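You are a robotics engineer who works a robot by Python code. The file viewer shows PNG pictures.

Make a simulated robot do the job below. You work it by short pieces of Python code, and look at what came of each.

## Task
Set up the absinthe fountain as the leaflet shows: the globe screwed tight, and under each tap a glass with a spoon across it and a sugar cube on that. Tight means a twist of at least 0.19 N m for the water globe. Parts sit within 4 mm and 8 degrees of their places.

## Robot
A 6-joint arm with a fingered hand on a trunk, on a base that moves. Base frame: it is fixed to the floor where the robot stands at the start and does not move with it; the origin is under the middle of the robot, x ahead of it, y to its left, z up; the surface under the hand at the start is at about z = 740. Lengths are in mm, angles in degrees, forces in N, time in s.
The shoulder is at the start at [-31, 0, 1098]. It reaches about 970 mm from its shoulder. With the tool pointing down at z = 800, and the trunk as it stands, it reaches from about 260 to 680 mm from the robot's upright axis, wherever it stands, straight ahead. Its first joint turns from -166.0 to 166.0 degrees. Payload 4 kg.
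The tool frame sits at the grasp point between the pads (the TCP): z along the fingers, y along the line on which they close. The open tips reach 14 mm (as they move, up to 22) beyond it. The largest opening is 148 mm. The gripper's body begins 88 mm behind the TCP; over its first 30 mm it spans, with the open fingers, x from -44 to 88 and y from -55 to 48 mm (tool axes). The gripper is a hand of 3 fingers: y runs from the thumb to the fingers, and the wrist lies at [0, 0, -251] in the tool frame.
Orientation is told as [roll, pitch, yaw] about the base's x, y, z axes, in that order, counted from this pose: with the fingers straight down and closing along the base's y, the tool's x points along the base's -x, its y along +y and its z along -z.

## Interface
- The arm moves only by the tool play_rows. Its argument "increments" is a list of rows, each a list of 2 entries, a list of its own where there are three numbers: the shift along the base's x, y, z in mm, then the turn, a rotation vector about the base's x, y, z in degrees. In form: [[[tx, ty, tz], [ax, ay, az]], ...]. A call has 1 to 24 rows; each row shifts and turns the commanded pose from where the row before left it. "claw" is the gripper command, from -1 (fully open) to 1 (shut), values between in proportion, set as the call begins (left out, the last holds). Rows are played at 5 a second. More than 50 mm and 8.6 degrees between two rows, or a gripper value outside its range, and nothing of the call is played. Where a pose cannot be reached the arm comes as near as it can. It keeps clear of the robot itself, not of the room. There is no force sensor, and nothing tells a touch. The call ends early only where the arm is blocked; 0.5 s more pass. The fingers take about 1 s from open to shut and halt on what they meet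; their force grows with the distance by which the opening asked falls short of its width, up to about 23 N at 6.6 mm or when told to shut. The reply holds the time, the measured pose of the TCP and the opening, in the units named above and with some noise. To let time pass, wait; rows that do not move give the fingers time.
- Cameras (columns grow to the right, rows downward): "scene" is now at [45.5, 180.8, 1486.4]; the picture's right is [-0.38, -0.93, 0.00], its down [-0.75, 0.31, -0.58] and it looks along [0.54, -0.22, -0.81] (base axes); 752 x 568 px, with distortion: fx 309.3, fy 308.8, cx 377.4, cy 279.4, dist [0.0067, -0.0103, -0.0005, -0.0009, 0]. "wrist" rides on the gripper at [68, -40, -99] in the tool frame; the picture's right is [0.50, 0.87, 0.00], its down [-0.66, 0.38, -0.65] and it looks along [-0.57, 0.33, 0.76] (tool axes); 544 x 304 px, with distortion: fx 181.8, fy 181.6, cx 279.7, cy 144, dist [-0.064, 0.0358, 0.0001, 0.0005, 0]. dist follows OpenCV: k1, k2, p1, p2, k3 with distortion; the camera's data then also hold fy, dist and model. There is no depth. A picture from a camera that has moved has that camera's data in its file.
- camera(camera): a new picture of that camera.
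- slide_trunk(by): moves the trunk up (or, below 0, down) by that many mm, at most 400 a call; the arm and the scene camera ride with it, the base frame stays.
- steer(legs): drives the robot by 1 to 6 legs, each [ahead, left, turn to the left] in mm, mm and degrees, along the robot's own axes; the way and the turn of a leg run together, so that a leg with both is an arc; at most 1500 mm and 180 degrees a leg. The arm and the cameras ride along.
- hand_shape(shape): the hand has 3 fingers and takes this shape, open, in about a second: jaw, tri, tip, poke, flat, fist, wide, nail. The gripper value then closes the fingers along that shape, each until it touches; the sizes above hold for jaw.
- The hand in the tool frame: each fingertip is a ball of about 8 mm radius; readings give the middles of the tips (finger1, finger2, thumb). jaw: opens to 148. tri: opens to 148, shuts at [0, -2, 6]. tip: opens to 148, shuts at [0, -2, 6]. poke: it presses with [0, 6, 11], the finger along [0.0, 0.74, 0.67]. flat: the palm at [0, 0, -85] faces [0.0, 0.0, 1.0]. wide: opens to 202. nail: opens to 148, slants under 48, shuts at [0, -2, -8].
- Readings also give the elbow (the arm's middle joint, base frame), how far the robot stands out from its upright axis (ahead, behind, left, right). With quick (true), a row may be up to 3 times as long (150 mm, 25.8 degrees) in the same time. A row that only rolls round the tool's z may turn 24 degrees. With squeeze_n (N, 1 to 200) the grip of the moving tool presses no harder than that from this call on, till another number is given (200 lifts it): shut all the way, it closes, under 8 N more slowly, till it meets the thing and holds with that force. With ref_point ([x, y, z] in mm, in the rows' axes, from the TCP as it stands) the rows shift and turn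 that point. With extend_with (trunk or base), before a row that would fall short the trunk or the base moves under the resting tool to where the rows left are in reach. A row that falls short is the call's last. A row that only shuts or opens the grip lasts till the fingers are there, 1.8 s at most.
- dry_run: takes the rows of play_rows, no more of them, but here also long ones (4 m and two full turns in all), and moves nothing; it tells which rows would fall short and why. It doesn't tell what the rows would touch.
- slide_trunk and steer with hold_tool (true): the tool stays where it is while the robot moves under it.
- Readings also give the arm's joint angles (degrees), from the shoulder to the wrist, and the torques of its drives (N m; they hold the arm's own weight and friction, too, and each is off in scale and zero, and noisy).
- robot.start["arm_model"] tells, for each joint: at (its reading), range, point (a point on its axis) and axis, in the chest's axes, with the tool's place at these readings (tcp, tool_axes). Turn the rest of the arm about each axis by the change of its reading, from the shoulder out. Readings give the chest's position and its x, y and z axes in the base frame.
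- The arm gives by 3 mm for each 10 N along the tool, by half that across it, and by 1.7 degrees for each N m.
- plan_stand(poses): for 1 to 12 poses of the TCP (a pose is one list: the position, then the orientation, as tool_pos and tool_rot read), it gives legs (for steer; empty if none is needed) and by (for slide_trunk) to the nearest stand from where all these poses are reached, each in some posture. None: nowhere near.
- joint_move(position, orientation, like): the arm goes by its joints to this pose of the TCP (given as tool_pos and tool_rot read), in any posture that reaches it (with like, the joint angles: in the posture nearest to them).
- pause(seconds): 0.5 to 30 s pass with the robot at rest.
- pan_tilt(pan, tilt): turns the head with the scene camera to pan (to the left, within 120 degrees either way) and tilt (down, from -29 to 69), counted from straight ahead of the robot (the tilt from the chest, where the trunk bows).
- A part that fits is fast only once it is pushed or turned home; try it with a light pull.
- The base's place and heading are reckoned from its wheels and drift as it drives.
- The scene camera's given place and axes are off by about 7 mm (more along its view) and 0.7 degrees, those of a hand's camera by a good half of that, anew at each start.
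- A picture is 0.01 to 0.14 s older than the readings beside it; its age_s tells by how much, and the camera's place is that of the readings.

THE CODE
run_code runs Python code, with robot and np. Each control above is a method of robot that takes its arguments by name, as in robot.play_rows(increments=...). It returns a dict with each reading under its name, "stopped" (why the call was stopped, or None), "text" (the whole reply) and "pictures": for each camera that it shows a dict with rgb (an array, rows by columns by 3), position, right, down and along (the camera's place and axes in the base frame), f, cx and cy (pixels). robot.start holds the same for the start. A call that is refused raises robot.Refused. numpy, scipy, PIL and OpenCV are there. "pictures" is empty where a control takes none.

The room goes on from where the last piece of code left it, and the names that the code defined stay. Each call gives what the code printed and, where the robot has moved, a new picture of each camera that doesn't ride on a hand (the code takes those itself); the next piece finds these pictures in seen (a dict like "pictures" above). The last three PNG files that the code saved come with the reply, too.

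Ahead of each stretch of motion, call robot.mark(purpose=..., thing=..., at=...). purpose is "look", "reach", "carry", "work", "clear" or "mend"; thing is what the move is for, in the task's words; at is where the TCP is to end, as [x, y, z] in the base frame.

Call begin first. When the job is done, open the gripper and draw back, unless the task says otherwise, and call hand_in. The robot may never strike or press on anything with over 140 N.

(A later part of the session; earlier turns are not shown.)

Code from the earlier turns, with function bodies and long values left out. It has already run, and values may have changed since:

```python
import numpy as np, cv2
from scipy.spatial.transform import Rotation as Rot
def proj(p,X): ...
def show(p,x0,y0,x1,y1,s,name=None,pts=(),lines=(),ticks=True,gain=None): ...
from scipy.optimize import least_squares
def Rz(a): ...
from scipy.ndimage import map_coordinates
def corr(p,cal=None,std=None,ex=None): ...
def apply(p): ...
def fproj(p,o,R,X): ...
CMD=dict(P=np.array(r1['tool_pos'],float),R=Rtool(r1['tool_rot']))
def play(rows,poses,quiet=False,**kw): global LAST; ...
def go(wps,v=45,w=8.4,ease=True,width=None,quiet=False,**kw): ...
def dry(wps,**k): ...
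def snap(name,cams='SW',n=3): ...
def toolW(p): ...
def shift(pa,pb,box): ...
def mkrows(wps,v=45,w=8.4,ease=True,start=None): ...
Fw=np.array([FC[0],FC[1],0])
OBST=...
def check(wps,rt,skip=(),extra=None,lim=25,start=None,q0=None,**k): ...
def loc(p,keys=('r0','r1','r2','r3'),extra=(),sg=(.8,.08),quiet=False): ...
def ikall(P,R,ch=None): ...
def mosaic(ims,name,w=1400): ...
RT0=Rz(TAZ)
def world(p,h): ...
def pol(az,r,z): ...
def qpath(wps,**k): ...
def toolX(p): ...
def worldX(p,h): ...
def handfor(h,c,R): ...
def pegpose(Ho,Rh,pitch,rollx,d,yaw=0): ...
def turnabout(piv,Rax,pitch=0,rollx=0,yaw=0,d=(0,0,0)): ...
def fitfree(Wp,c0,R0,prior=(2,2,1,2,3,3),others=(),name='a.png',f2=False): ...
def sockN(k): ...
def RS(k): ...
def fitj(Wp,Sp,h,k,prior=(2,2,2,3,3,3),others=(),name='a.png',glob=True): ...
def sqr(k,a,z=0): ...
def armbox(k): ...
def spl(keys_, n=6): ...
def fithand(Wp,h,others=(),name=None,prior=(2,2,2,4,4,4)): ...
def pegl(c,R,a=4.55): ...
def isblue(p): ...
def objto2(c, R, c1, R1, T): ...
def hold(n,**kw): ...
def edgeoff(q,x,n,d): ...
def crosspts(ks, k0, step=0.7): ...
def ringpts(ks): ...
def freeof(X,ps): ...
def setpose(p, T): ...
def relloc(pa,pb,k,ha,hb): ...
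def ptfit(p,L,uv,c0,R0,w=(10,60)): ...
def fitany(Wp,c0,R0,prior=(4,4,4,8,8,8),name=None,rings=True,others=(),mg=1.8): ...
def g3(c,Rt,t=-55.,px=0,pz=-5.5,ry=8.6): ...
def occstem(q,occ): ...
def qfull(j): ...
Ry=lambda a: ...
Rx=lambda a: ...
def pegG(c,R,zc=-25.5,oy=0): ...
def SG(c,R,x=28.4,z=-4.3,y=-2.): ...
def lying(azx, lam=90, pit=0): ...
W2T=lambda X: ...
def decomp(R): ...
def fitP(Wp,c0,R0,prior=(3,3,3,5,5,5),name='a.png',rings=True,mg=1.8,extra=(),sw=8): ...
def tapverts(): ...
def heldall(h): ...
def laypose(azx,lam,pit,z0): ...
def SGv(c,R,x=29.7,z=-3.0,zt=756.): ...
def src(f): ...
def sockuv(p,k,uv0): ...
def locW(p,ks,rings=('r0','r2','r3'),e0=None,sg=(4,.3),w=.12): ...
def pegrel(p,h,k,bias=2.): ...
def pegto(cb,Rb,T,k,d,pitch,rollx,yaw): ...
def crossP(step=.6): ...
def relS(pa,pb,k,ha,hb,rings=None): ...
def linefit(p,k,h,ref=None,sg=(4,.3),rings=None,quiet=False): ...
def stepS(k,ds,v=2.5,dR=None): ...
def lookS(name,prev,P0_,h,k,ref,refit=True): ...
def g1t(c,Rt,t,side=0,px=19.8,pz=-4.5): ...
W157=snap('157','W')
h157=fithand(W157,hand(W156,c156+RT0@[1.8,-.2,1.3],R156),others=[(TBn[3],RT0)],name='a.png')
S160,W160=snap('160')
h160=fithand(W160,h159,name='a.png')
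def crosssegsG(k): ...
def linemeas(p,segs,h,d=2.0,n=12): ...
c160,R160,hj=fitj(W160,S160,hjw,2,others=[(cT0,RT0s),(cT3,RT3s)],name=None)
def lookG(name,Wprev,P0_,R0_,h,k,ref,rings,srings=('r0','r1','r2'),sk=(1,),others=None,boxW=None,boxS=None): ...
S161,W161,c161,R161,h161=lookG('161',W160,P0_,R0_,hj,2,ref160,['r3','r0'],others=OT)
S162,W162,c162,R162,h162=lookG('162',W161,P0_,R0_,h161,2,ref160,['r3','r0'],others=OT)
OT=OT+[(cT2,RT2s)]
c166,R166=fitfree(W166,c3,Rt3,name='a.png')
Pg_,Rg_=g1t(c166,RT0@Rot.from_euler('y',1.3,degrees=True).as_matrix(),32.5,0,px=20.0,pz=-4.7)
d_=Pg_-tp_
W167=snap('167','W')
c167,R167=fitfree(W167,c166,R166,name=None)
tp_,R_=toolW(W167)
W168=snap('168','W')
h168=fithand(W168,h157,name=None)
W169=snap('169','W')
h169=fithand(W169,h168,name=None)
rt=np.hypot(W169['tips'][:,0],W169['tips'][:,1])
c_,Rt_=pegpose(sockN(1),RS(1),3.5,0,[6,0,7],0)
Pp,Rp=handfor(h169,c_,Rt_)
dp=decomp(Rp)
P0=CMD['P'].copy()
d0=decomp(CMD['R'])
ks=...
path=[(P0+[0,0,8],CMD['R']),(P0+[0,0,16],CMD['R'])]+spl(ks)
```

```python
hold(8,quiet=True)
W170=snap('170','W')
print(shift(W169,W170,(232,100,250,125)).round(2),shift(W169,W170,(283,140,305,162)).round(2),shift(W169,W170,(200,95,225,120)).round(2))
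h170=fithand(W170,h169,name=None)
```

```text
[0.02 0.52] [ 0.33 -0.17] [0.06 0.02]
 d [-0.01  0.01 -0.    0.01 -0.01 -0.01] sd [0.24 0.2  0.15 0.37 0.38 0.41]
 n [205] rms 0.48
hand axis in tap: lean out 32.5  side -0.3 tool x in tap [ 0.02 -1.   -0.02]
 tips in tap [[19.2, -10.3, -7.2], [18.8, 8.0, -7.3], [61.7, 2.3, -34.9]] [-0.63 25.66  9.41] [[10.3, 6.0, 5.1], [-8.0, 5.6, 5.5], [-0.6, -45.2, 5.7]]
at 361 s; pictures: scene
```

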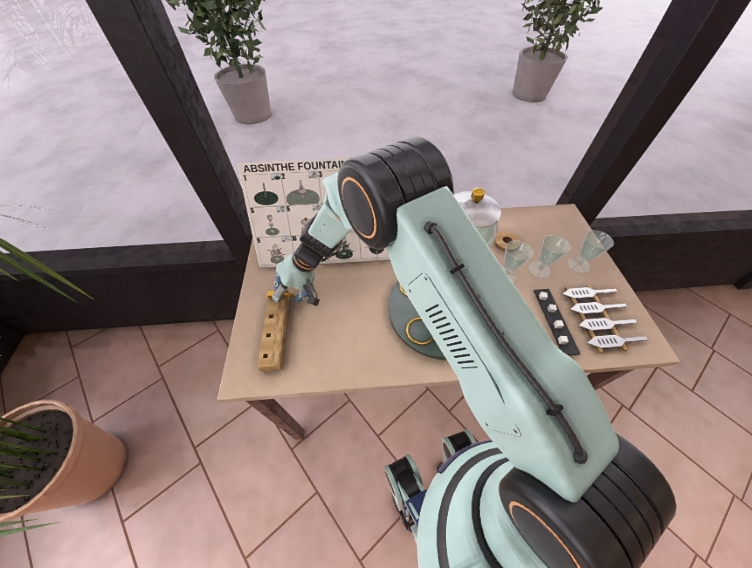

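```python
c_,Rt_=pegpose(sockN(1),RS(1),3.5,0,[6,0,7.5],0);Pp,Rp=handfor(h170,c_,Rt_);dp=decomp(Rp)
ks=[(P0+[0,0,16],*d0),(P0+[-4,-10,55],d0[0]-6,31,d0[2]-6),(pol(112,320,915),245,20,262),(pol(130,210,975),200,18,205),(pol(150,125,1000),166,30,163),(Pp+RS(1)@[13,-1,7],dp[0]+1,dp[1]-1,dp[2]+.5),(Pp,*dp)]
path=[(P0+[0,0,8],CMD['R']),(P0+[0,0,16],CMD['R'])]+spl(ks)
robot.mark(purpose='carry',thing='tap 4',at=Pp.round().tolist())
r1,p1=mkrows(path[:2],v=5.5,ease=False);r2,p2=mkrows(path[2:],v=34,w=7.6,start=p1[-1]);print(len(r1),len(r2),r2[-3:])
play(r1+r2,p1+p2)
S171,W171=snap('171')
h171=fithand(W171,h170,name='a.png')
L=[sqr(k,5.3) for k in range(4)]+armbox(1)+armbox(0)+pegl(*world(W171,h171))
show(W171,0,0,544,304,2.5,'b.png',lines=L)
show(S171,390,220,490,310,11,'c.png',lines=L);None
```

```text
3 20 [[[10.1, -20.4, 1.1], [-0.8, -3.6, -6.5]], [[20.4, -19.6, -9.3], [-1.5, -3.8, -5.8]], [[13.0, -7.3, -7.8], [-0.2, -1.2, -1.1]]]
t 366.3 pos [548.3, -28.3, 984.6] rot [36.1, -1.5, -112.4] err [-0.48 -0.16  2.1 ] [-0.12 -0.14  0.13] w 39.8  
  tips [[10.0, 6.2, 5.8], [-8.1, 5.0, 5.9], [-0.1, -44.3, 4.9]] q [-12.8, 0.9, 0.0, 138.7, -65.6, 40.4, 125.2] tau [0.04, -9.29, -0.38, -5.68, -0.4, 0.52, -0.03]
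 d [ 0.   -0.   -0.   -0.01 -0.01  0.  ] sd [0.27 0.21 0.13 0.4  0.52 0.46]
 n [198] rms 0.40
hand axis in tap: lean out 36.9  side -0.8 tool x in tap [ 0.04 -1.   -0.05]
 tips in tap [[19.2, -9.4, -7.6], [19.4, 8.7, -7.5], [59.6, 3.7, -36.6]] [-0.55 25.47 11.41] [[10.0, 6.2, 5.8], [-8.1, 5.0, 5.9], [-0.1, -44.3, 4.9]]
at 366 s; pictures: scene, a.png, b.png, c.png
```

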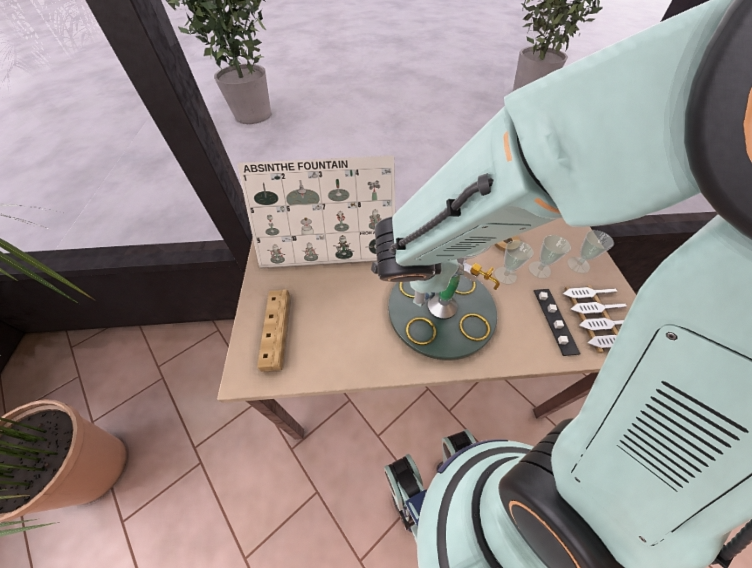

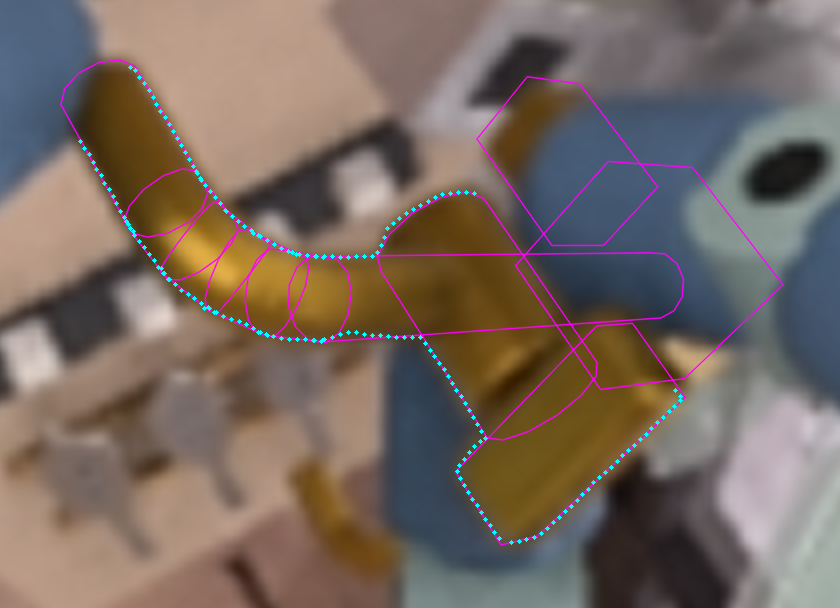

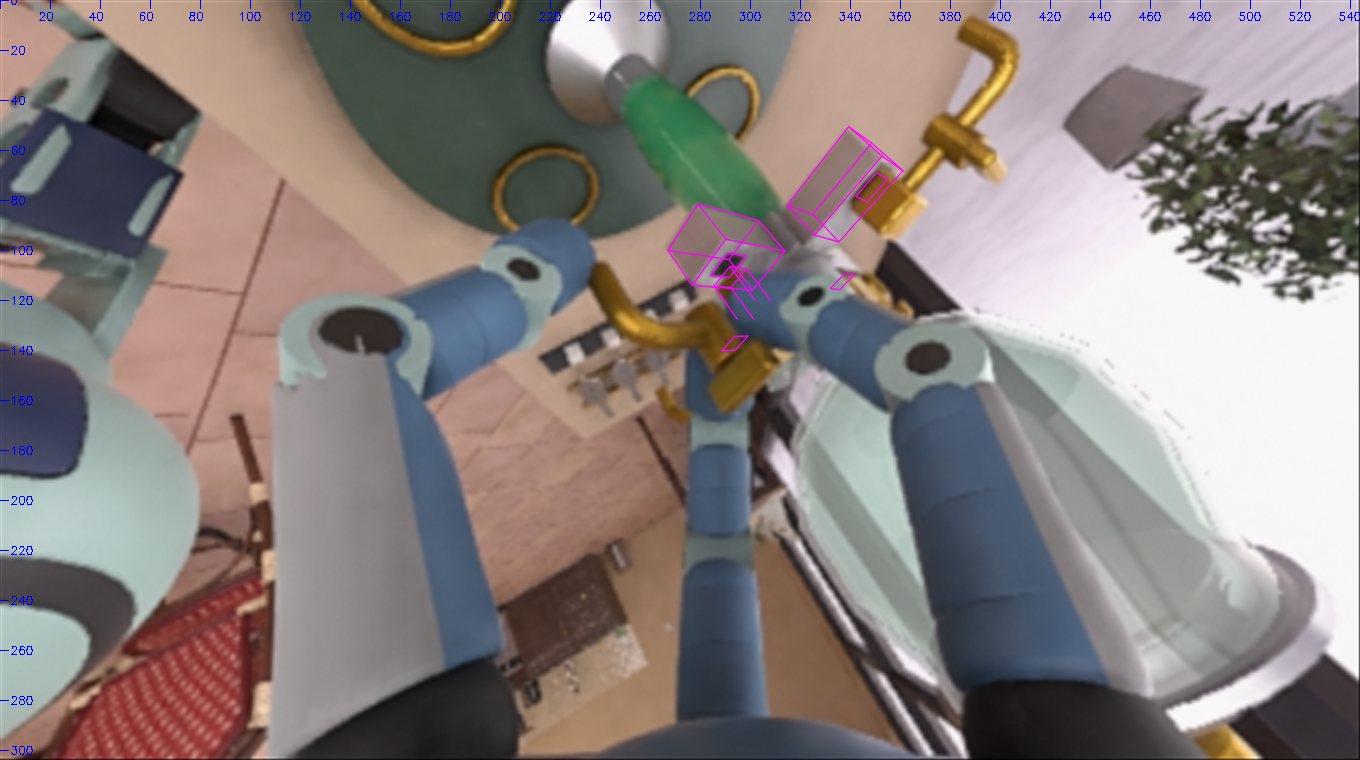

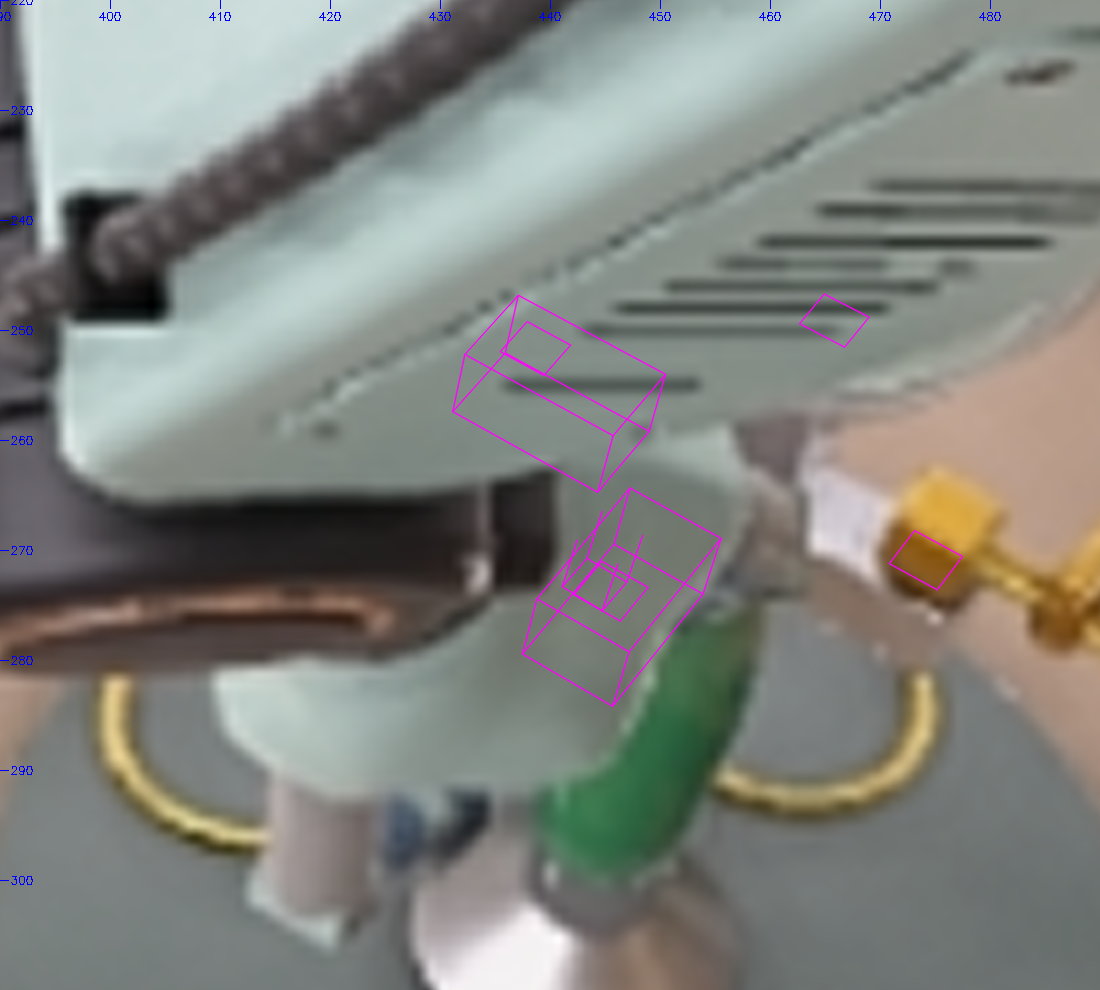

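```python
def crosssegsG2(k):
    return [s for s in crosssegsG(k) if not s[2].startswith('s%d'%((k-1)%4)) and s[2]!='B far top']
crosssegs=crosssegsG2
import copy
def cp_(p): 
    q=dict(p);q['ex']=np.zeros(6);apply(q);return q
for p0,k,h,rg in((W160,2,h160,['r3','r0']),(W171,1,h171,['r2','r3'])):
    for sg in((3,.15),(4,.4)):
        q=cp_(p0);print('---',p0['name'],sg)
        loc(q,keys=('r0','r1','r2','r3'),sg=(2,.15),quiet=False)
        r_=linefit(q,k,h,rings=rg,sg=sg)
        c_,R_,hh=fitj(q,None,h,k,others=OT if k==1 else OT[:2],name=None)
        print('camera in socket frame',((q['position']-sockN(k))@RS(k)).round(1))
```

```text
--- W160 (3, 0.15)
loc W160 3 [ 0.73  0.47 -1.39  0.03  0.07 -0.02] res 0.22
W160 ex [-0.2   0.49  1.49  0.05  0.13 -0.27] hand off [76.38 80.95 -0.66] {'s2 y-': (-0.11, 12), 's2 x+': (0.05, 3), 's2 x-': (-0.01, 5), 'A near top': (0.62, 12), 'A end top': (-0.03, 12), 'A far vert': (-0.62, 12), 'A end bot': (-0.52, 11), 'B near top': (-0.24, 12), 'B near bot': (0.4, 5), 'r3': ([0.11, -0.77], 0), 'r0': ([1.01, -0.83], 0)}
 d [-0.02  0.02  0.    0.04  0.09  0.03] sd [0.31 0.23 0.21 0.31 0.21 0.24]
 n [175] rms 0.35
 tips in tap [array([ 18.6, -10.3,  -7.8]), array([18.5,  7.1, -6.3]), array([ 59.5,   2.3, -36.5])]
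hand axis in tap: lean out 35.9  side -1.2 tool x in tap [ 0.03 -1.   -0.05]
 angles (pitch,roll,yaw) [ 0.6 -0.8 -0.5] peg tip [4.95 1.47 4.37]
camera in socket frame [125.  -63.5  81.7]
--- W160 (4, 0.4)
loc W160 3 [ 0.73  0.47 -1.39  0.03  0.07 -0.02] res 0.22
W160 ex [-1.32  1.19  0.43  0.17  0.59 -0.58] hand off [77.28 80.68  0.04] {'s2 y-': (-0.1, 12), 's2 x+': (0.09, 3), 's2 x-': (0.1, 5), 'A near top': (0.56, 12), 'A end top': (0.02, 12), 'A far vert': (-0.53, 12), 'A end bot': (-0.58, 11), 'B near top': (-0.2, 12), 'B near bot': (0.48, 6), 'r3': ([-0.26, -1.02], 0), 'r0': ([0.66, -0.34], 0)}
 d [-0.05  0.03 -0.01  0.06  0.09  0.05] sd [0.3  0.22 0.2  0.32 0.21 0.24]
 n [176] rms 0.35
 tips in tap [array([ 18.5, -10.3,  -7.8]), array([18.5,  7.2, -6.3]), array([ 59.5,   2.3, -36.5])]
hand axis in tap: lean out 35.9  side -1.2 tool x in tap [ 0.03 -1.   -0.05]
 angles (pitch,roll,yaw) [ 0.7 -0.6  0.1] peg tip [5.85 1.   5.08]
camera in socket frame [126.6 -63.   82.1]
--- W171 (3, 0.15)
loc W171 3 [ 0.7  -0.27 -0.13  0.01  0.01 -0.01] res 0.22
W171 ex [ 0.41 -0.55  4.16  0.06  0.   -0.11] hand off [-3.92  1.28  0.27] {'s1 y+': (0.54, 4), 's1 y-': (0.07, 12), 's1 x+': (0.04, 12), 's1 x-': (0.23, 4), 'A near top': (0.4, 4), 'A end top': (-0.15, 11), 'A far vert': (-0.62, 10), 'A end bot': (-0.31, 11), 'B near top': (-0.66, 10), 'B near bot': (0.16, 12), 'r2': ([-0.51, -0.43], 0), 'r3': ([0.32, -1.01], 0)}
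 d [-0.03  0.02 -0.02  0.01  0.01  0.01] sd [0.29 0.22 0.2  0.31 0.21 0.26]
 n [172] rms 0.43
 tips in tap [array([19.8, -9.9, -7.4]), array([20.1,  8.3, -7.6]), array([ 61. ,   2.5, -35.6])]
hand axis in tap: lean out 35.5  side -0.4 tool x in tap [ 0.03 -1.   -0.03]
 angles (pitch,roll,yaw) [ 0.5 -0.3 -0.1] peg tip [2.2  1.   6.44]
camera in socket frame [124.1 -62.2  84.1]
--- W171 (4, 0.4)
loc W171 3 [ 0.7  -0.27 -0.13  0.01  0.01 -0.01] res 0.22
W171 ex [ 0.3  -0.15  4.09  0.19  0.06 -0.18] hand off [-3.86  1.3   0.41] {'s1 y+': (0.56, 4), 's1 y-': (0.07, 12), 's1 x+': (0.07, 12), 's1 x-': (0.25, 4), 'A near top': (0.4, 4), 'A end top': (-0.12, 11), 'A far vert': (-0.61, 10), 'A end bot': (-0.31, 11), 'B near top': (-0.64, 10), 'B near bot': (0.23, 12), 'r2': ([-0.52, -0.3], 0), 'r3': ([0.3, -0.69], 0)}
 d [-0.03  0.03 -0.02  0.03  0.02 -0.  ] sd [0.3  0.23 0.21 0.32 0.21 0.27]
 n [170] rms 0.43
 tips in tap [array([19.8, -9.9, -7.4]), array([20.1,  8.2, -7.6]), array([ 61. ,   2.4, -35.6])]
hand axis in tap: lean out 35.5  side -0.3 tool x in tap [ 0.03 -1.   -0.03]
 angles (pitch,roll,yaw) [ 0.4 -0.4 -0. ] peg tip [2.27 0.97 6.53]
camera in socket frame [124.2 -61.9  84.3]
at 366 s; pictures: none, as the robot has not moved
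```

```python
def edgeat(p,u,nn,d=2.0):
    s=np.linspace(-d,d,23);Pn=u+s[:,None]*nn;a=p['rgb'].astype(float)
    v=np.stack([map_coordinates(a[...,k],[Pn[:,1],Pn[:,0]],order=1) for k in range(3)],-1);A,B=v[:2].mean(0),v[-2:].mean(0);L=np.linalg.norm(B-A)
    if L<22: return None
    al=np.clip((v-A)@(B-A)/L**2,0,1);return u+nn*(d-np.trapezoid(al,s))
def refedges(p,k):
    k1=(k-1)%4;E=[];w=10.6
    def add(kk,a,b,nm,n=10): 
        A=sockN(kk)+RS(kk)@np.array(a,float);B=sockN(kk)+RS(kk)@np.array(b,float)
        t=proj(p,B)-proj(p,A);t/=np.linalg.norm(t);nn=np.array([-t[1],t[0]])
        for X in A+np.linspace(0,1,n)[:,None]*(B-A):
            u=edgeat(p,proj(p,X),nn)
            if u is not None: u=edgeat(p,u,nn)
            if u is not None: E.append((X,((u-proj(p,X))@nn),nn,nm))
    add(k,[-3,-5,0],[3,-5,0],'s y-',6);add(k,[5,-3.5,0],[5,0,0],'s x+',5)
    add(k,[-12,-w,0],[8,-w,0],'A near top');add(k,[10.7,-8,0],[10.7,8,0],'A end top');add(k,[10.7,w,-2],[10.7,w,-16],'A far vert');add(k,[10.7,0,-18.5],[10.7,8,-18.5],'A end bot',6);add(k,[-12,-w,-18.5],[8,-w,-18.5],'A near bot')
    add(k1,[-26,w,0],[-12,w,0],'B near top');add(k1,[-15,w,-18.5],[8,w,-18.5],'B near bot',14);add(k1,[10.7,w,-16],[10.7,w,-3],'B end vert')
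    return E
pr=W160;E=refedges(pr,2)
Z=Rz(-90);rot=lambda X:Fw+(X-Fw)@Z.T
print(np.round(rot(sockN(2))-sockN(1),2))
def symfit(q,E,rot,sg=(4,.3),base=None,excl=()):
    for it in range(3):
        M=[]
        for X,b,nn,nm in E:
            if nm in excl: continue
            X2=rot(X);u=edgeat(q,proj(q,X2)+nn*b,nn)
            if u is not None: M.append((X2,u-nn*b,nn,nm))
        X=np.array([m[0] for m in M]);u=np.array([m[1] for m in M]);N=np.array([m[2] for m in M]);nm=np.array([m[3] for m in M])
        def f(e):
            o,R=corr(q,ex=e);return np.r_[((fproj(q,o,R,X)-u)*N).sum(1)/.3,(e-np.r_[0,0,0,base])/np.repeat(sg,3)]
        s=least_squares(f,q['ex'],loss='soft_l1');q['ex']=s.x;apply(q)
    res=((proj(q,X)-u)*N).sum(1);print('ex',s.x.round(2),'sd',np.sqrt(np.diag(np.linalg.inv(s.jac.T@s.jac))).round(2),{str(x):(round(res[nm==x].mean(),2),int((nm==x).sum())) for x in dict.fromkeys(nm)})
    return M
print({nm:sum(e[3]==nm for e in E) for nm in dict.fromkeys(e[3] for e in E)},pr['ex'])
q=cp_(W171);setpose(q,(toolW(q)[0]+RS(1)@[-1,0,1.5],toolW(q)[1]))
for sg in((4,.15),(4,.5)):
    M=symfit(q,E,rot,sg=sg,base=pr['ex'][3:]);c_,R_,hh=fitj(q,None,h171,1,others=OT,name=None);print(((toolX(q)[0]-CMD['P'])@RS(1)).round(2))
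a=show(pr,260,45,372,130,10,None,pts=[proj(pr,e[0])+e[2]*e[1] for e in E]);b=show(q,260,45,372,130,10,None,pts=[m[1] for m in M]);mosaic([a,b],'a.png',w=1200)
```

```text
[0. 0. 0.]
{'s y-': 6, 's x+': 5, 'A near top': 10, 'A end top': 10, 'A far vert': 10, 'A end bot': 6, 'A near bot': 10, 'B near top': 10, 'B near bot': 12, 'B end vert': 8} [-2.66  1.51 -1.83  0.07  1.12 -0.99]
ex [-2.12  1.38 -0.93  0.27  1.08 -0.98] sd [0.44 0.7  0.5  0.25 0.15 0.1 ] {'s y-': (np.float64(0.04), 6), 's x+': (np.float64(0.16), 5), 'A near top': (np.float64(-0.61), 8), 'A end top': (np.float64(-0.09), 10), 'A far vert': (np.float64(0.17), 9), 'A end bot': (np.float64(0.04), 6), 'A near bot': (np.float64(0.21), 10), 'B near top': (np.float64(0.08), 10), 'B near bot': (np.float64(-0.11), 12), 'B end vert': (np.float64(0.03), 8)}
 d [ 0.   -0.    0.    0.01  0.01 -0.  ] sd [0.25 0.18 0.15 0.32 0.2  0.26]
 n [183] rms 0.43
 tips in tap [array([19.4, -9.6, -7.6]), array([19.6,  8.6, -7.8]), array([ 60.6,   2.9, -35.9])]
hand axis in tap: lean out 35.6  side -0.4 tool x in tap [ 0.04 -1.   -0.03]
 angles (pitch,roll,yaw) [0.5 0.1 1. ] peg tip [ 6.6  -1.49  9.77]
[ 0.05 -0.52  3.33]
ex [-2.03  4.08  0.19  1.28  1.   -0.77] sd [0.94 1.13 0.84 0.43 0.33 0.15] {'s y-': (np.float64(0.1), 6), 's x+': (np.float64(0.17), 5), 'A near top': (np.float64(-0.46), 8), 'A end top': (np.float64(-0.05), 10), 'A far vert': (np.float64(0.13), 9), 'A end bot': (np.float64(0.0), 6), 'A near bot': (np.float64(0.13), 10), 'B near top': (np.float64(0.12), 10), 'B near bot': (np.float64(-0.12), 12), 'B end vert': (np.float64(0.05), 8)}
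 d [-0.    0.01 -0.    0.02  0.01 -0.01] sd [0.25 0.19 0.15 0.33 0.2  0.28]
 n [182] rms 0.43
 tips in tap [array([19.4, -9.7, -7.6]), array([19.6,  8.5, -7.8]), array([ 60.6,   2.9, -35.9])]
hand axis in tap: lean out 35.6  side -0.2 tool x in tap [ 0.04 -1.   -0.03]
 angles (pitch,roll,yaw) [ 0.  -0.7  1.2] peg tip [ 6.16 -0.93  9.5 ]
[-0.58  0.4   3.27]
at 366 s; pictures: a.png
```

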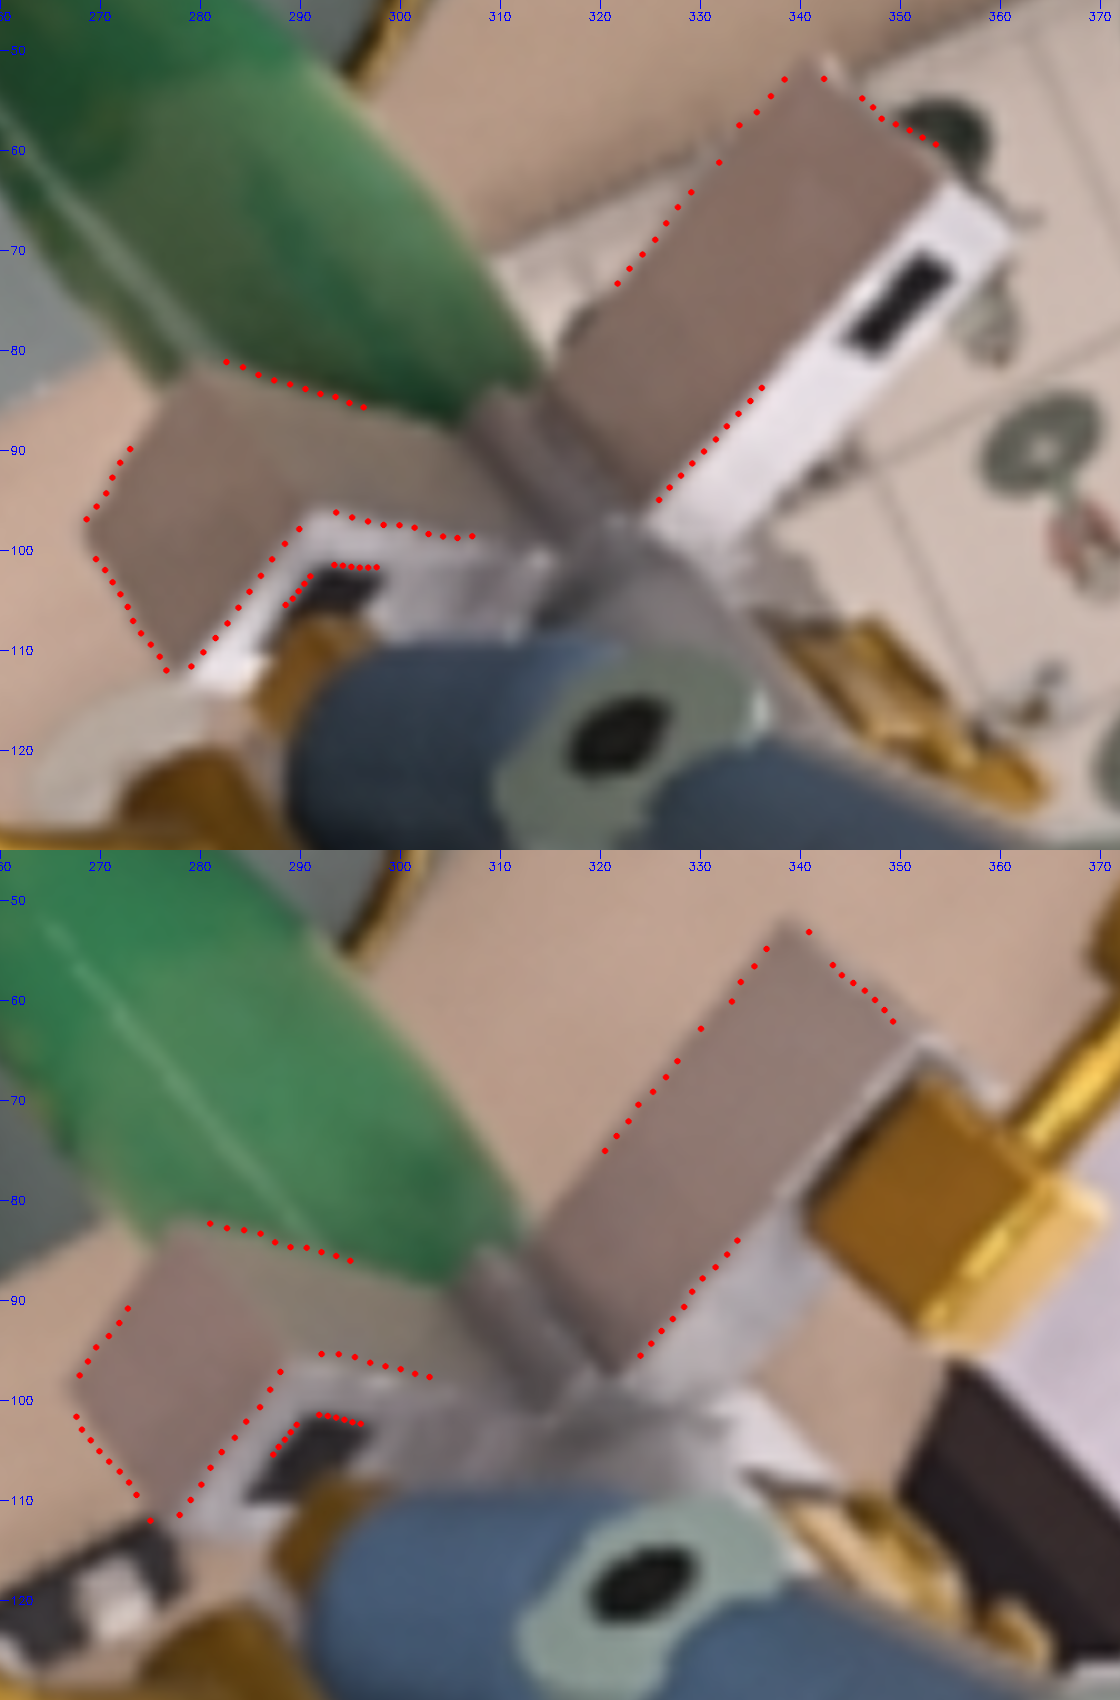

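```python
W171['ex']=q['ex'].copy();apply(W171);M=symfit(W171,E,rot,sg=(4,.25),base=pr['ex'][3:],excl=('A near top',))
c171,R171,hw=fitj(W171,None,h171,1,others=OT,name=None)
BIAS=np.array([2.2,-1.3,1.67]);print('true est',((c171+R171@[0,0,-31]-sockN(1))@RS(1)-BIAS).round(2))
Toff=toolX(W171)[0]-CMD['P'];tip=c171+R171@[0,0,-30.3]-Toff-RS(1)@BIAS
P0_=CMD['P'].copy();R0_=CMD['R'].copy()
w1=turnabout(tip,RS(1),3.5,0,0,(-4.2,-.2,-6.2))
go([w1],v=3,w=1.5,ease=False)
def lookG1(name,Wprev,P0_,R0_,h,k=1):
    Wn=snap(name,'W');T=toolX(Wprev);dR=CMD['R']@R0_.T
    setpose(Wn,(T[0]+CMD['P']-P0_,dR@T[1]));c_,R_=worldX(Wn,h);print('expected',((c_+R_@[0,0,-31]-sockN(k))@RS(k)-BIAS).round(2))
    print('tap shift px: spout',shift(Wprev,Wn,(238,110,248,124)).round(2),'handle',shift(Wprev,Wn,(286,142,304,162)).round(2))
    symfit(Wn,E,rot,sg=(4,.25),base=pr['ex'][3:],excl=('A near top','s y-','s x+'));c_,R_=worldX(Wn,h);print('by cross',((c_+R_@[0,0,-31]-sockN(k))@RS(k)-BIAS).round(2))
    c_,R_,hn=fitj(Wn,None,h,k,others=OT,name=None);print('refit',((c_+R_@[0,0,-31]-sockN(k))@RS(k)-BIAS).round(2))
    L=[sqr(k,5.3)]+pegl(*worldX(Wn,h));u=proj(Wn,sockN(k));bw=(u[0]-19,u[1]-14,u[0]+21,u[1]+21)
    mosaic([show(Wn,*bw,16,None,lines=L),show(Wn,*bw,16,None),show(Wn,215,75,345,175,9,None)],'a.png',w=1300)
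    return Wn,c_,R_,hn
W172,c172,R172,h172=lookG1('172',W171,P0_,R0_,hw)
```

```text
ex [-1.65  0.95 -1.23  0.17  0.95 -1.01] sd [0.77 0.66 0.56 0.24 0.27 0.11] {'s y-': (np.float64(-0.12), 6), 's x+': (np.float64(0.14), 5), 'A end top': (np.float64(-0.11), 10), 'A far vert': (np.float64(0.04), 9), 'A end bot': (np.float64(0.01), 6), 'A near bot': (np.float64(0.09), 10), 'B near top': (np.float64(0.08), 10), 'B near bot': (np.float64(-0.09), 12), 'B end vert': (np.float64(0.07), 8)}
 d [-0.    0.   -0.    0.01  0.01  0.  ] sd [0.25 0.18 0.15 0.32 0.2  0.27]
 n [183] rms 0.43
 tips in tap [array([19.4, -9.6, -7.6]), array([19.6,  8.5, -7.8]), array([ 60.5,   2.9, -35.9])]
hand axis in tap: lean out 35.6  side -0.3 tool x in tap [ 0.04 -1.   -0.03]
 angles (pitch,roll,yaw) [0.5 0.2 0.8] peg tip [ 6.7  -1.68  9.78]
true est [ 4.5  -0.38  8.11]
t 367.4 pos [550.0, -28.9, 976.0] rot [39.3, -1.4, -112.6] err [-1.28  0.14  1.6 ] [0.15 0.07 0.01] w 40.0  
  tips [[10.0, 6.2, 5.8], [-8.1, 5.0, 5.9], [-0.1, -44.3, 4.9]] q [-14.3, 3.3, 0.0, 139.9, -72.3, 41.9, 133.9] tau [0.48, -10.44, -0.12, -4.15, -0.32, 0.47, -0.08]
expected [ 0.4  -0.57  1.74]
tap shift px: spout [-0.04  0.16] handle [-0.47  0.39]
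ex [-2.43 -1.13 -0.17 -0.65  1.32 -0.83] sd [0.84 1.55 0.82 0.57 0.3  0.15] {'A end top': (np.float64(0.32), 9), 'A far vert': (np.float64(0.07), 10), 'A end bot': (np.float64(-0.2), 6), 'A near bot': (np.float64(0.02), 10), 'B near top': (np.float64(0.37), 10), 'B near bot': (np.float64(-0.2), 11), 'B end vert': (np.float64(-0.01), 8)}
by cross [ 0.59 -0.18  0.16]
 d [ 0.02 -0.01 -0.05 -0.09 -0.35 -0.12] sd [0.31 0.24 0.2  0.34 0.26 0.33]
 n [157] rms 0.41
 tips in tap [array([ 19.8, -10.1,  -7.2]), array([19.9,  8.1, -7.2]), array([ 60.1,   3.1, -36.3])]
hand axis in tap: lean out 37.0  side -0.3 tool x in tap [ 0.05 -1.   -0.04]
 angles (pitch,roll,yaw) [ 3.  -0.1 -0.2] peg tip [ 2.97 -1.03  0.86]
refit [ 0.77  0.27 -0.81]
at 367 s; pictures: scene, a.png
```

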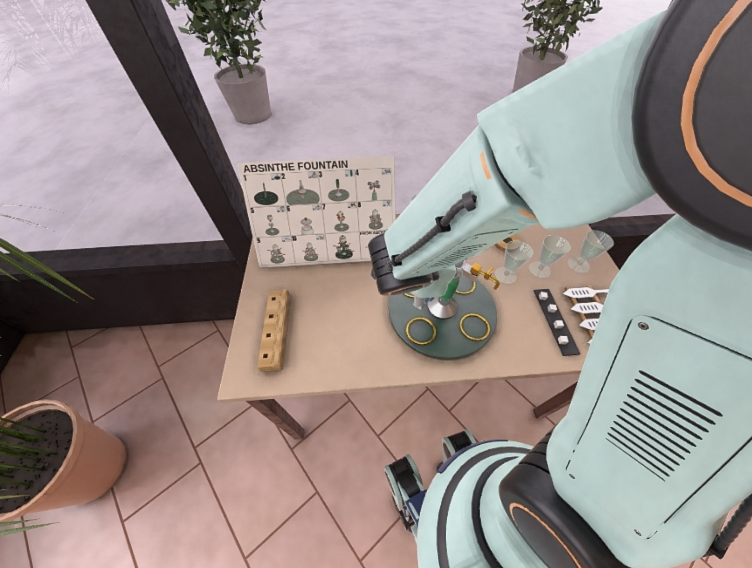

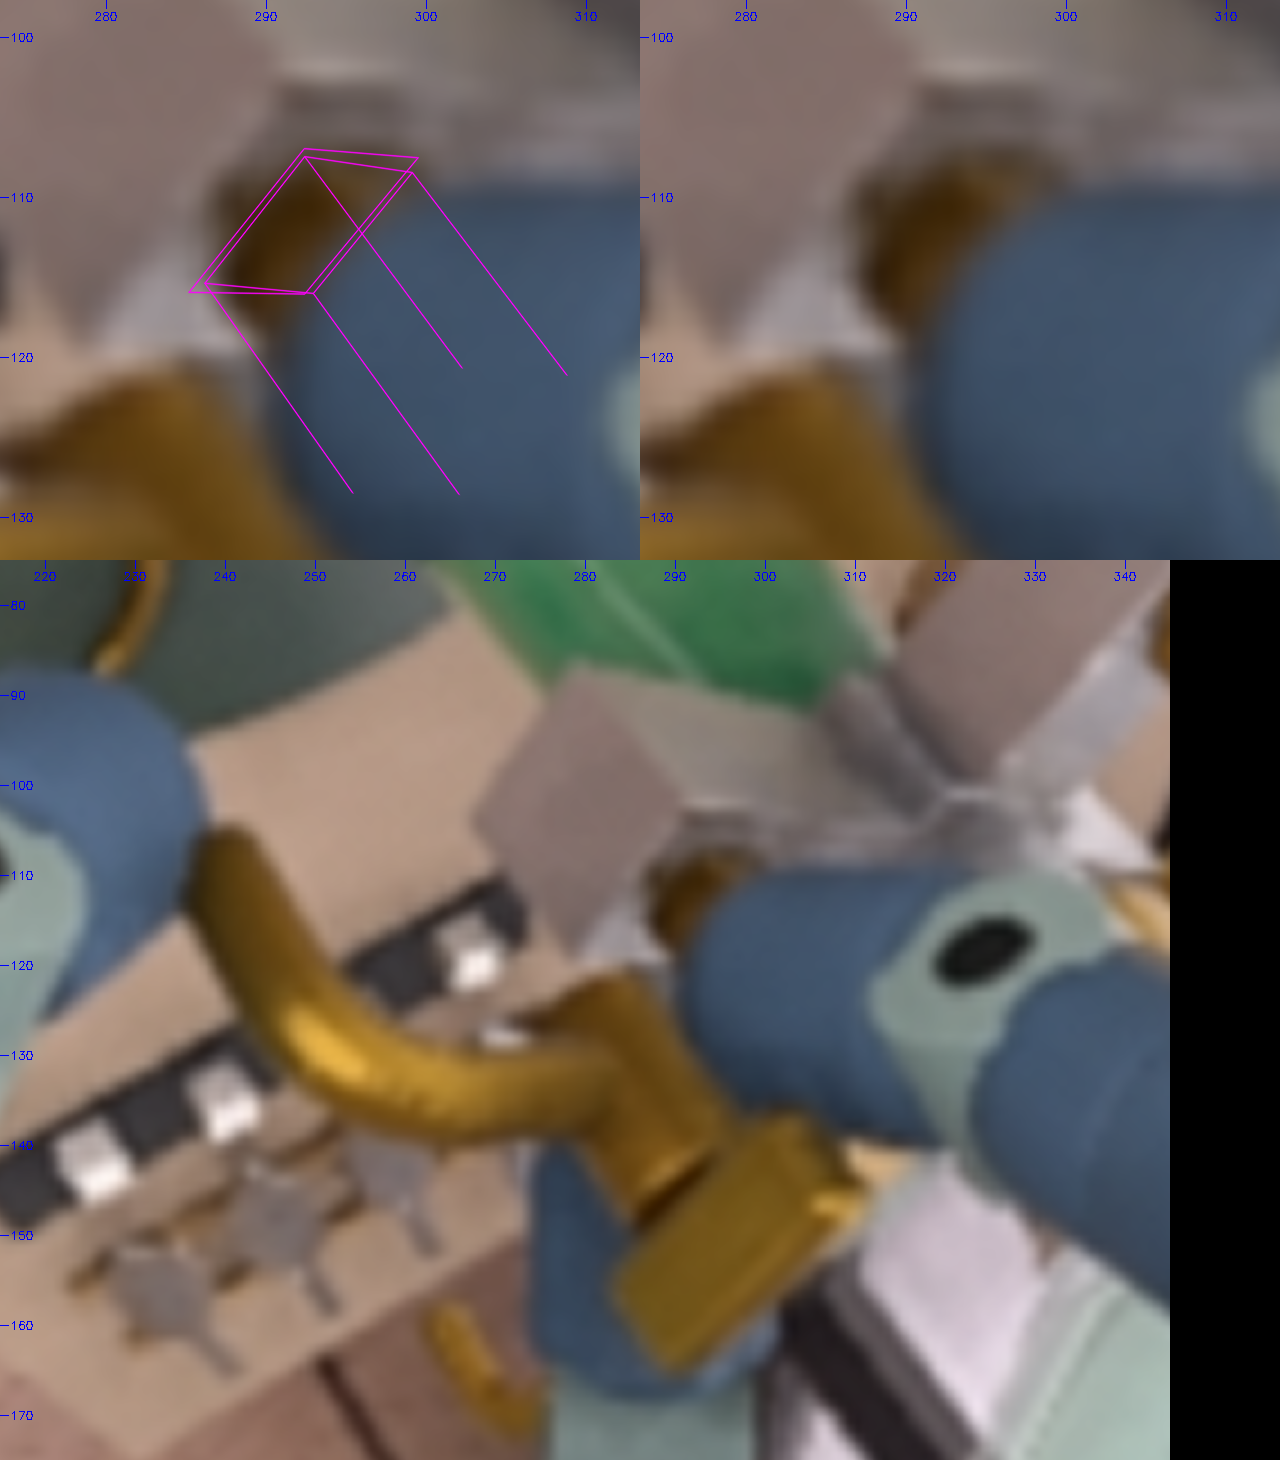

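```python
P0_=CMD['P'].copy();R0_=CMD['R'].copy()
stepS(1,[[-.6,.2,-.5],[0,0,-2]],v=1.1)
W173,c173,R173,h173=lookG1('173',W172,P0_,R0_,hw)
```

```text
t 368.2 pos [550.0, -30.2, 973.8] rot [39.4, -1.4, -112.6] err [-1.78 -0.76  1.9 ] [ 0.11 -0.02  0.01] w 40.0  
  tips [[10.0, 6.2, 5.8], [-8.1, 5.0, 5.9], [-0.1, -44.3, 4.9]] q [-14.4, 3.6, 0.0, 140.0, -72.9, 41.9, 134.6] tau [0.03, -8.87, -0.43, -3.63, -0.22, 0.29, 0.04]
expected [-0.04 -0.02 -2.34]
tap shift px: spout [0.43 0.13] handle [0.05 0.24]
ex [-1.06 -2.76 -0.57 -1.26  1.48 -0.73] sd [1.05 1.74 0.91 0.64 0.38 0.17] {'A end top': (np.float64(0.25), 8), 'A far vert': (np.float64(0.09), 9), 'A end bot': (np.float64(-0.07), 6), 'A near bot': (np.float64(0.02), 10), 'B near top': (np.float64(0.21), 10), 'B near bot': (np.float64(-0.11), 11), 'B end vert': (np.float64(0.06), 7)}
by cross [ 0.8  -0.31 -0.97]
 d [ 0.02 -0.01  0.03 -0.01  0.1   0.03] sd [0.29 0.24 0.19 0.42 0.49 0.43]
 n [159] rms 0.40
 tips in tap [array([ 19.7, -10.4,  -7.8]), array([19.6,  7.8, -8. ]), array([ 60.9,   3.1, -35.7])]
hand axis in tap: lean out 35.1  side 0.3 tool x in tap [ 0.06 -1.   -0.03]
 angles (pitch,roll,yaw) [ 5.4  0.7 -1.1] peg tip [ 2.7  -0.51  1.09]
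refit [ 0.5   0.79 -0.58]
at 368 s; pictures: scene, a.png
```

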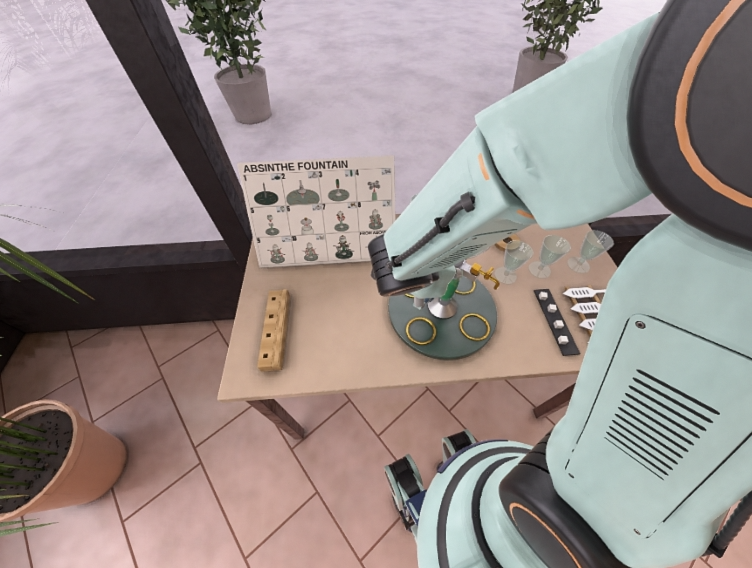

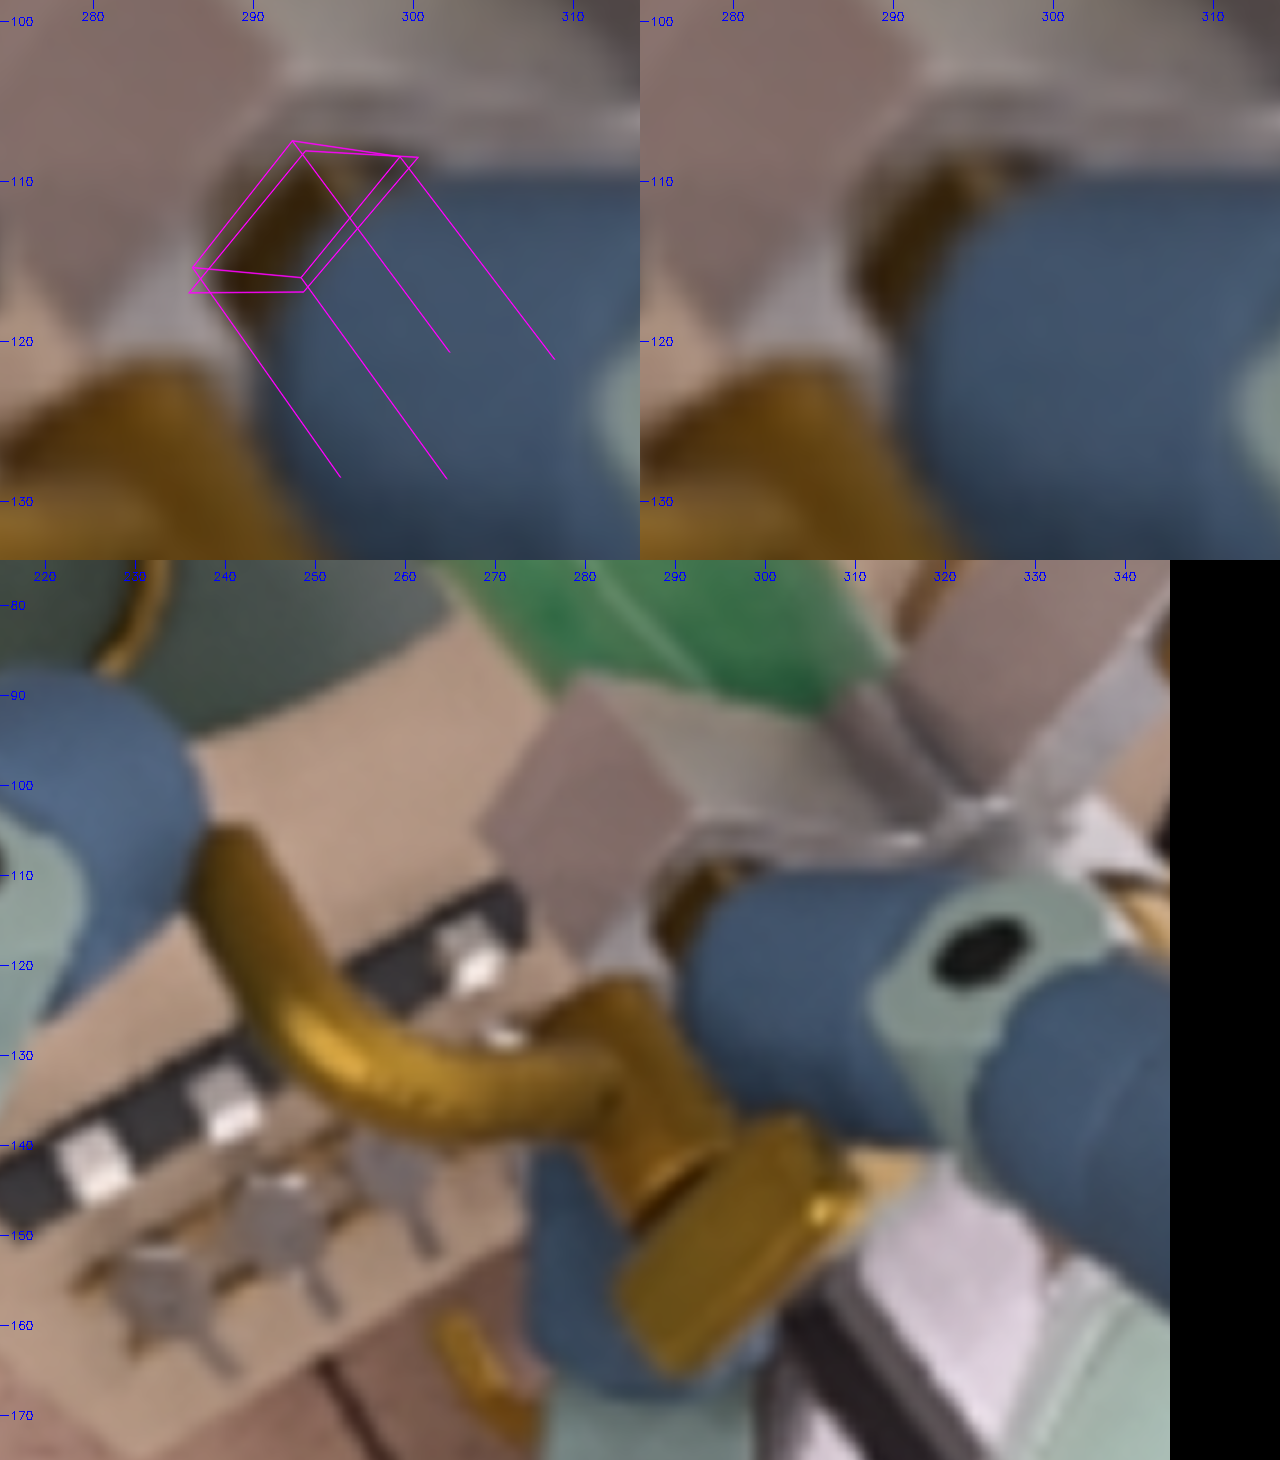

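```python
u0=proj(W173,sockN(1));J=np.stack([proj(W173,sockN(1)+RS(1)[:,i])-u0 for i in range(3)],1);print(J)
ims=[]
for p,h in((W171,hw),(W172,hw),(W173,hw)):
    L=[sqr(1,5.0)]+[c+np.array([[4.7,4.7,-30.3],[-4.7,4.7,-30.3],[-4.7,-4.7,-30.3],[4.7,-4.7,-30.3],[4.7,4.7,-30.3],[4.7,4.7,-20]])@R.T for c,R in [worldX(p,h)]]
    ims+=[show(p,278,97,306,123,24,None,lines=L,gain=(10,170)),show(p,278,97,306,123,24,None,gain=(10,170))]
mosaic(ims,'a.png')
ims=[]
for p,h in((W160,hj),(W161,hj),(W162,hj)):
    L=[sqr(2,5.0)]+[c+np.array([[4.7,4.7,-30.3],[-4.7,4.7,-30.3],[-4.7,-4.7,-30.3],[4.7,-4.7,-30.3],[4.7,4.7,-30.3],[4.7,4.7,-20]])@R.T for c,R in [worldX(p,h)]]
    ims+=[show(p,278,97,306,123,24,None,lines=L,gain=(10,170)),show(p,278,97,306,123,24,None,gain=(10,170))]
mosaic(ims,'b.png')
print('cross shift',shift(W172,W173,(266,88,286,104)).round(2),'bg',shift(W172,W173,(150,20,200,80)).round(2),'valve',shift(W172,W173,(276,118,288,128)).round(2),'f1',shift(W172,W173,(312,112,335,128)).round(2))
```

```text
[[-0.67 -0.68  0.64]
 [-0.02  0.81  0.83]]
cross shift [0.73 0.75] bg [0.3  0.79] valve [0.01 0.49] f1 [-0.1   0.17]
at 368 s; pictures: a.png, b.png
```

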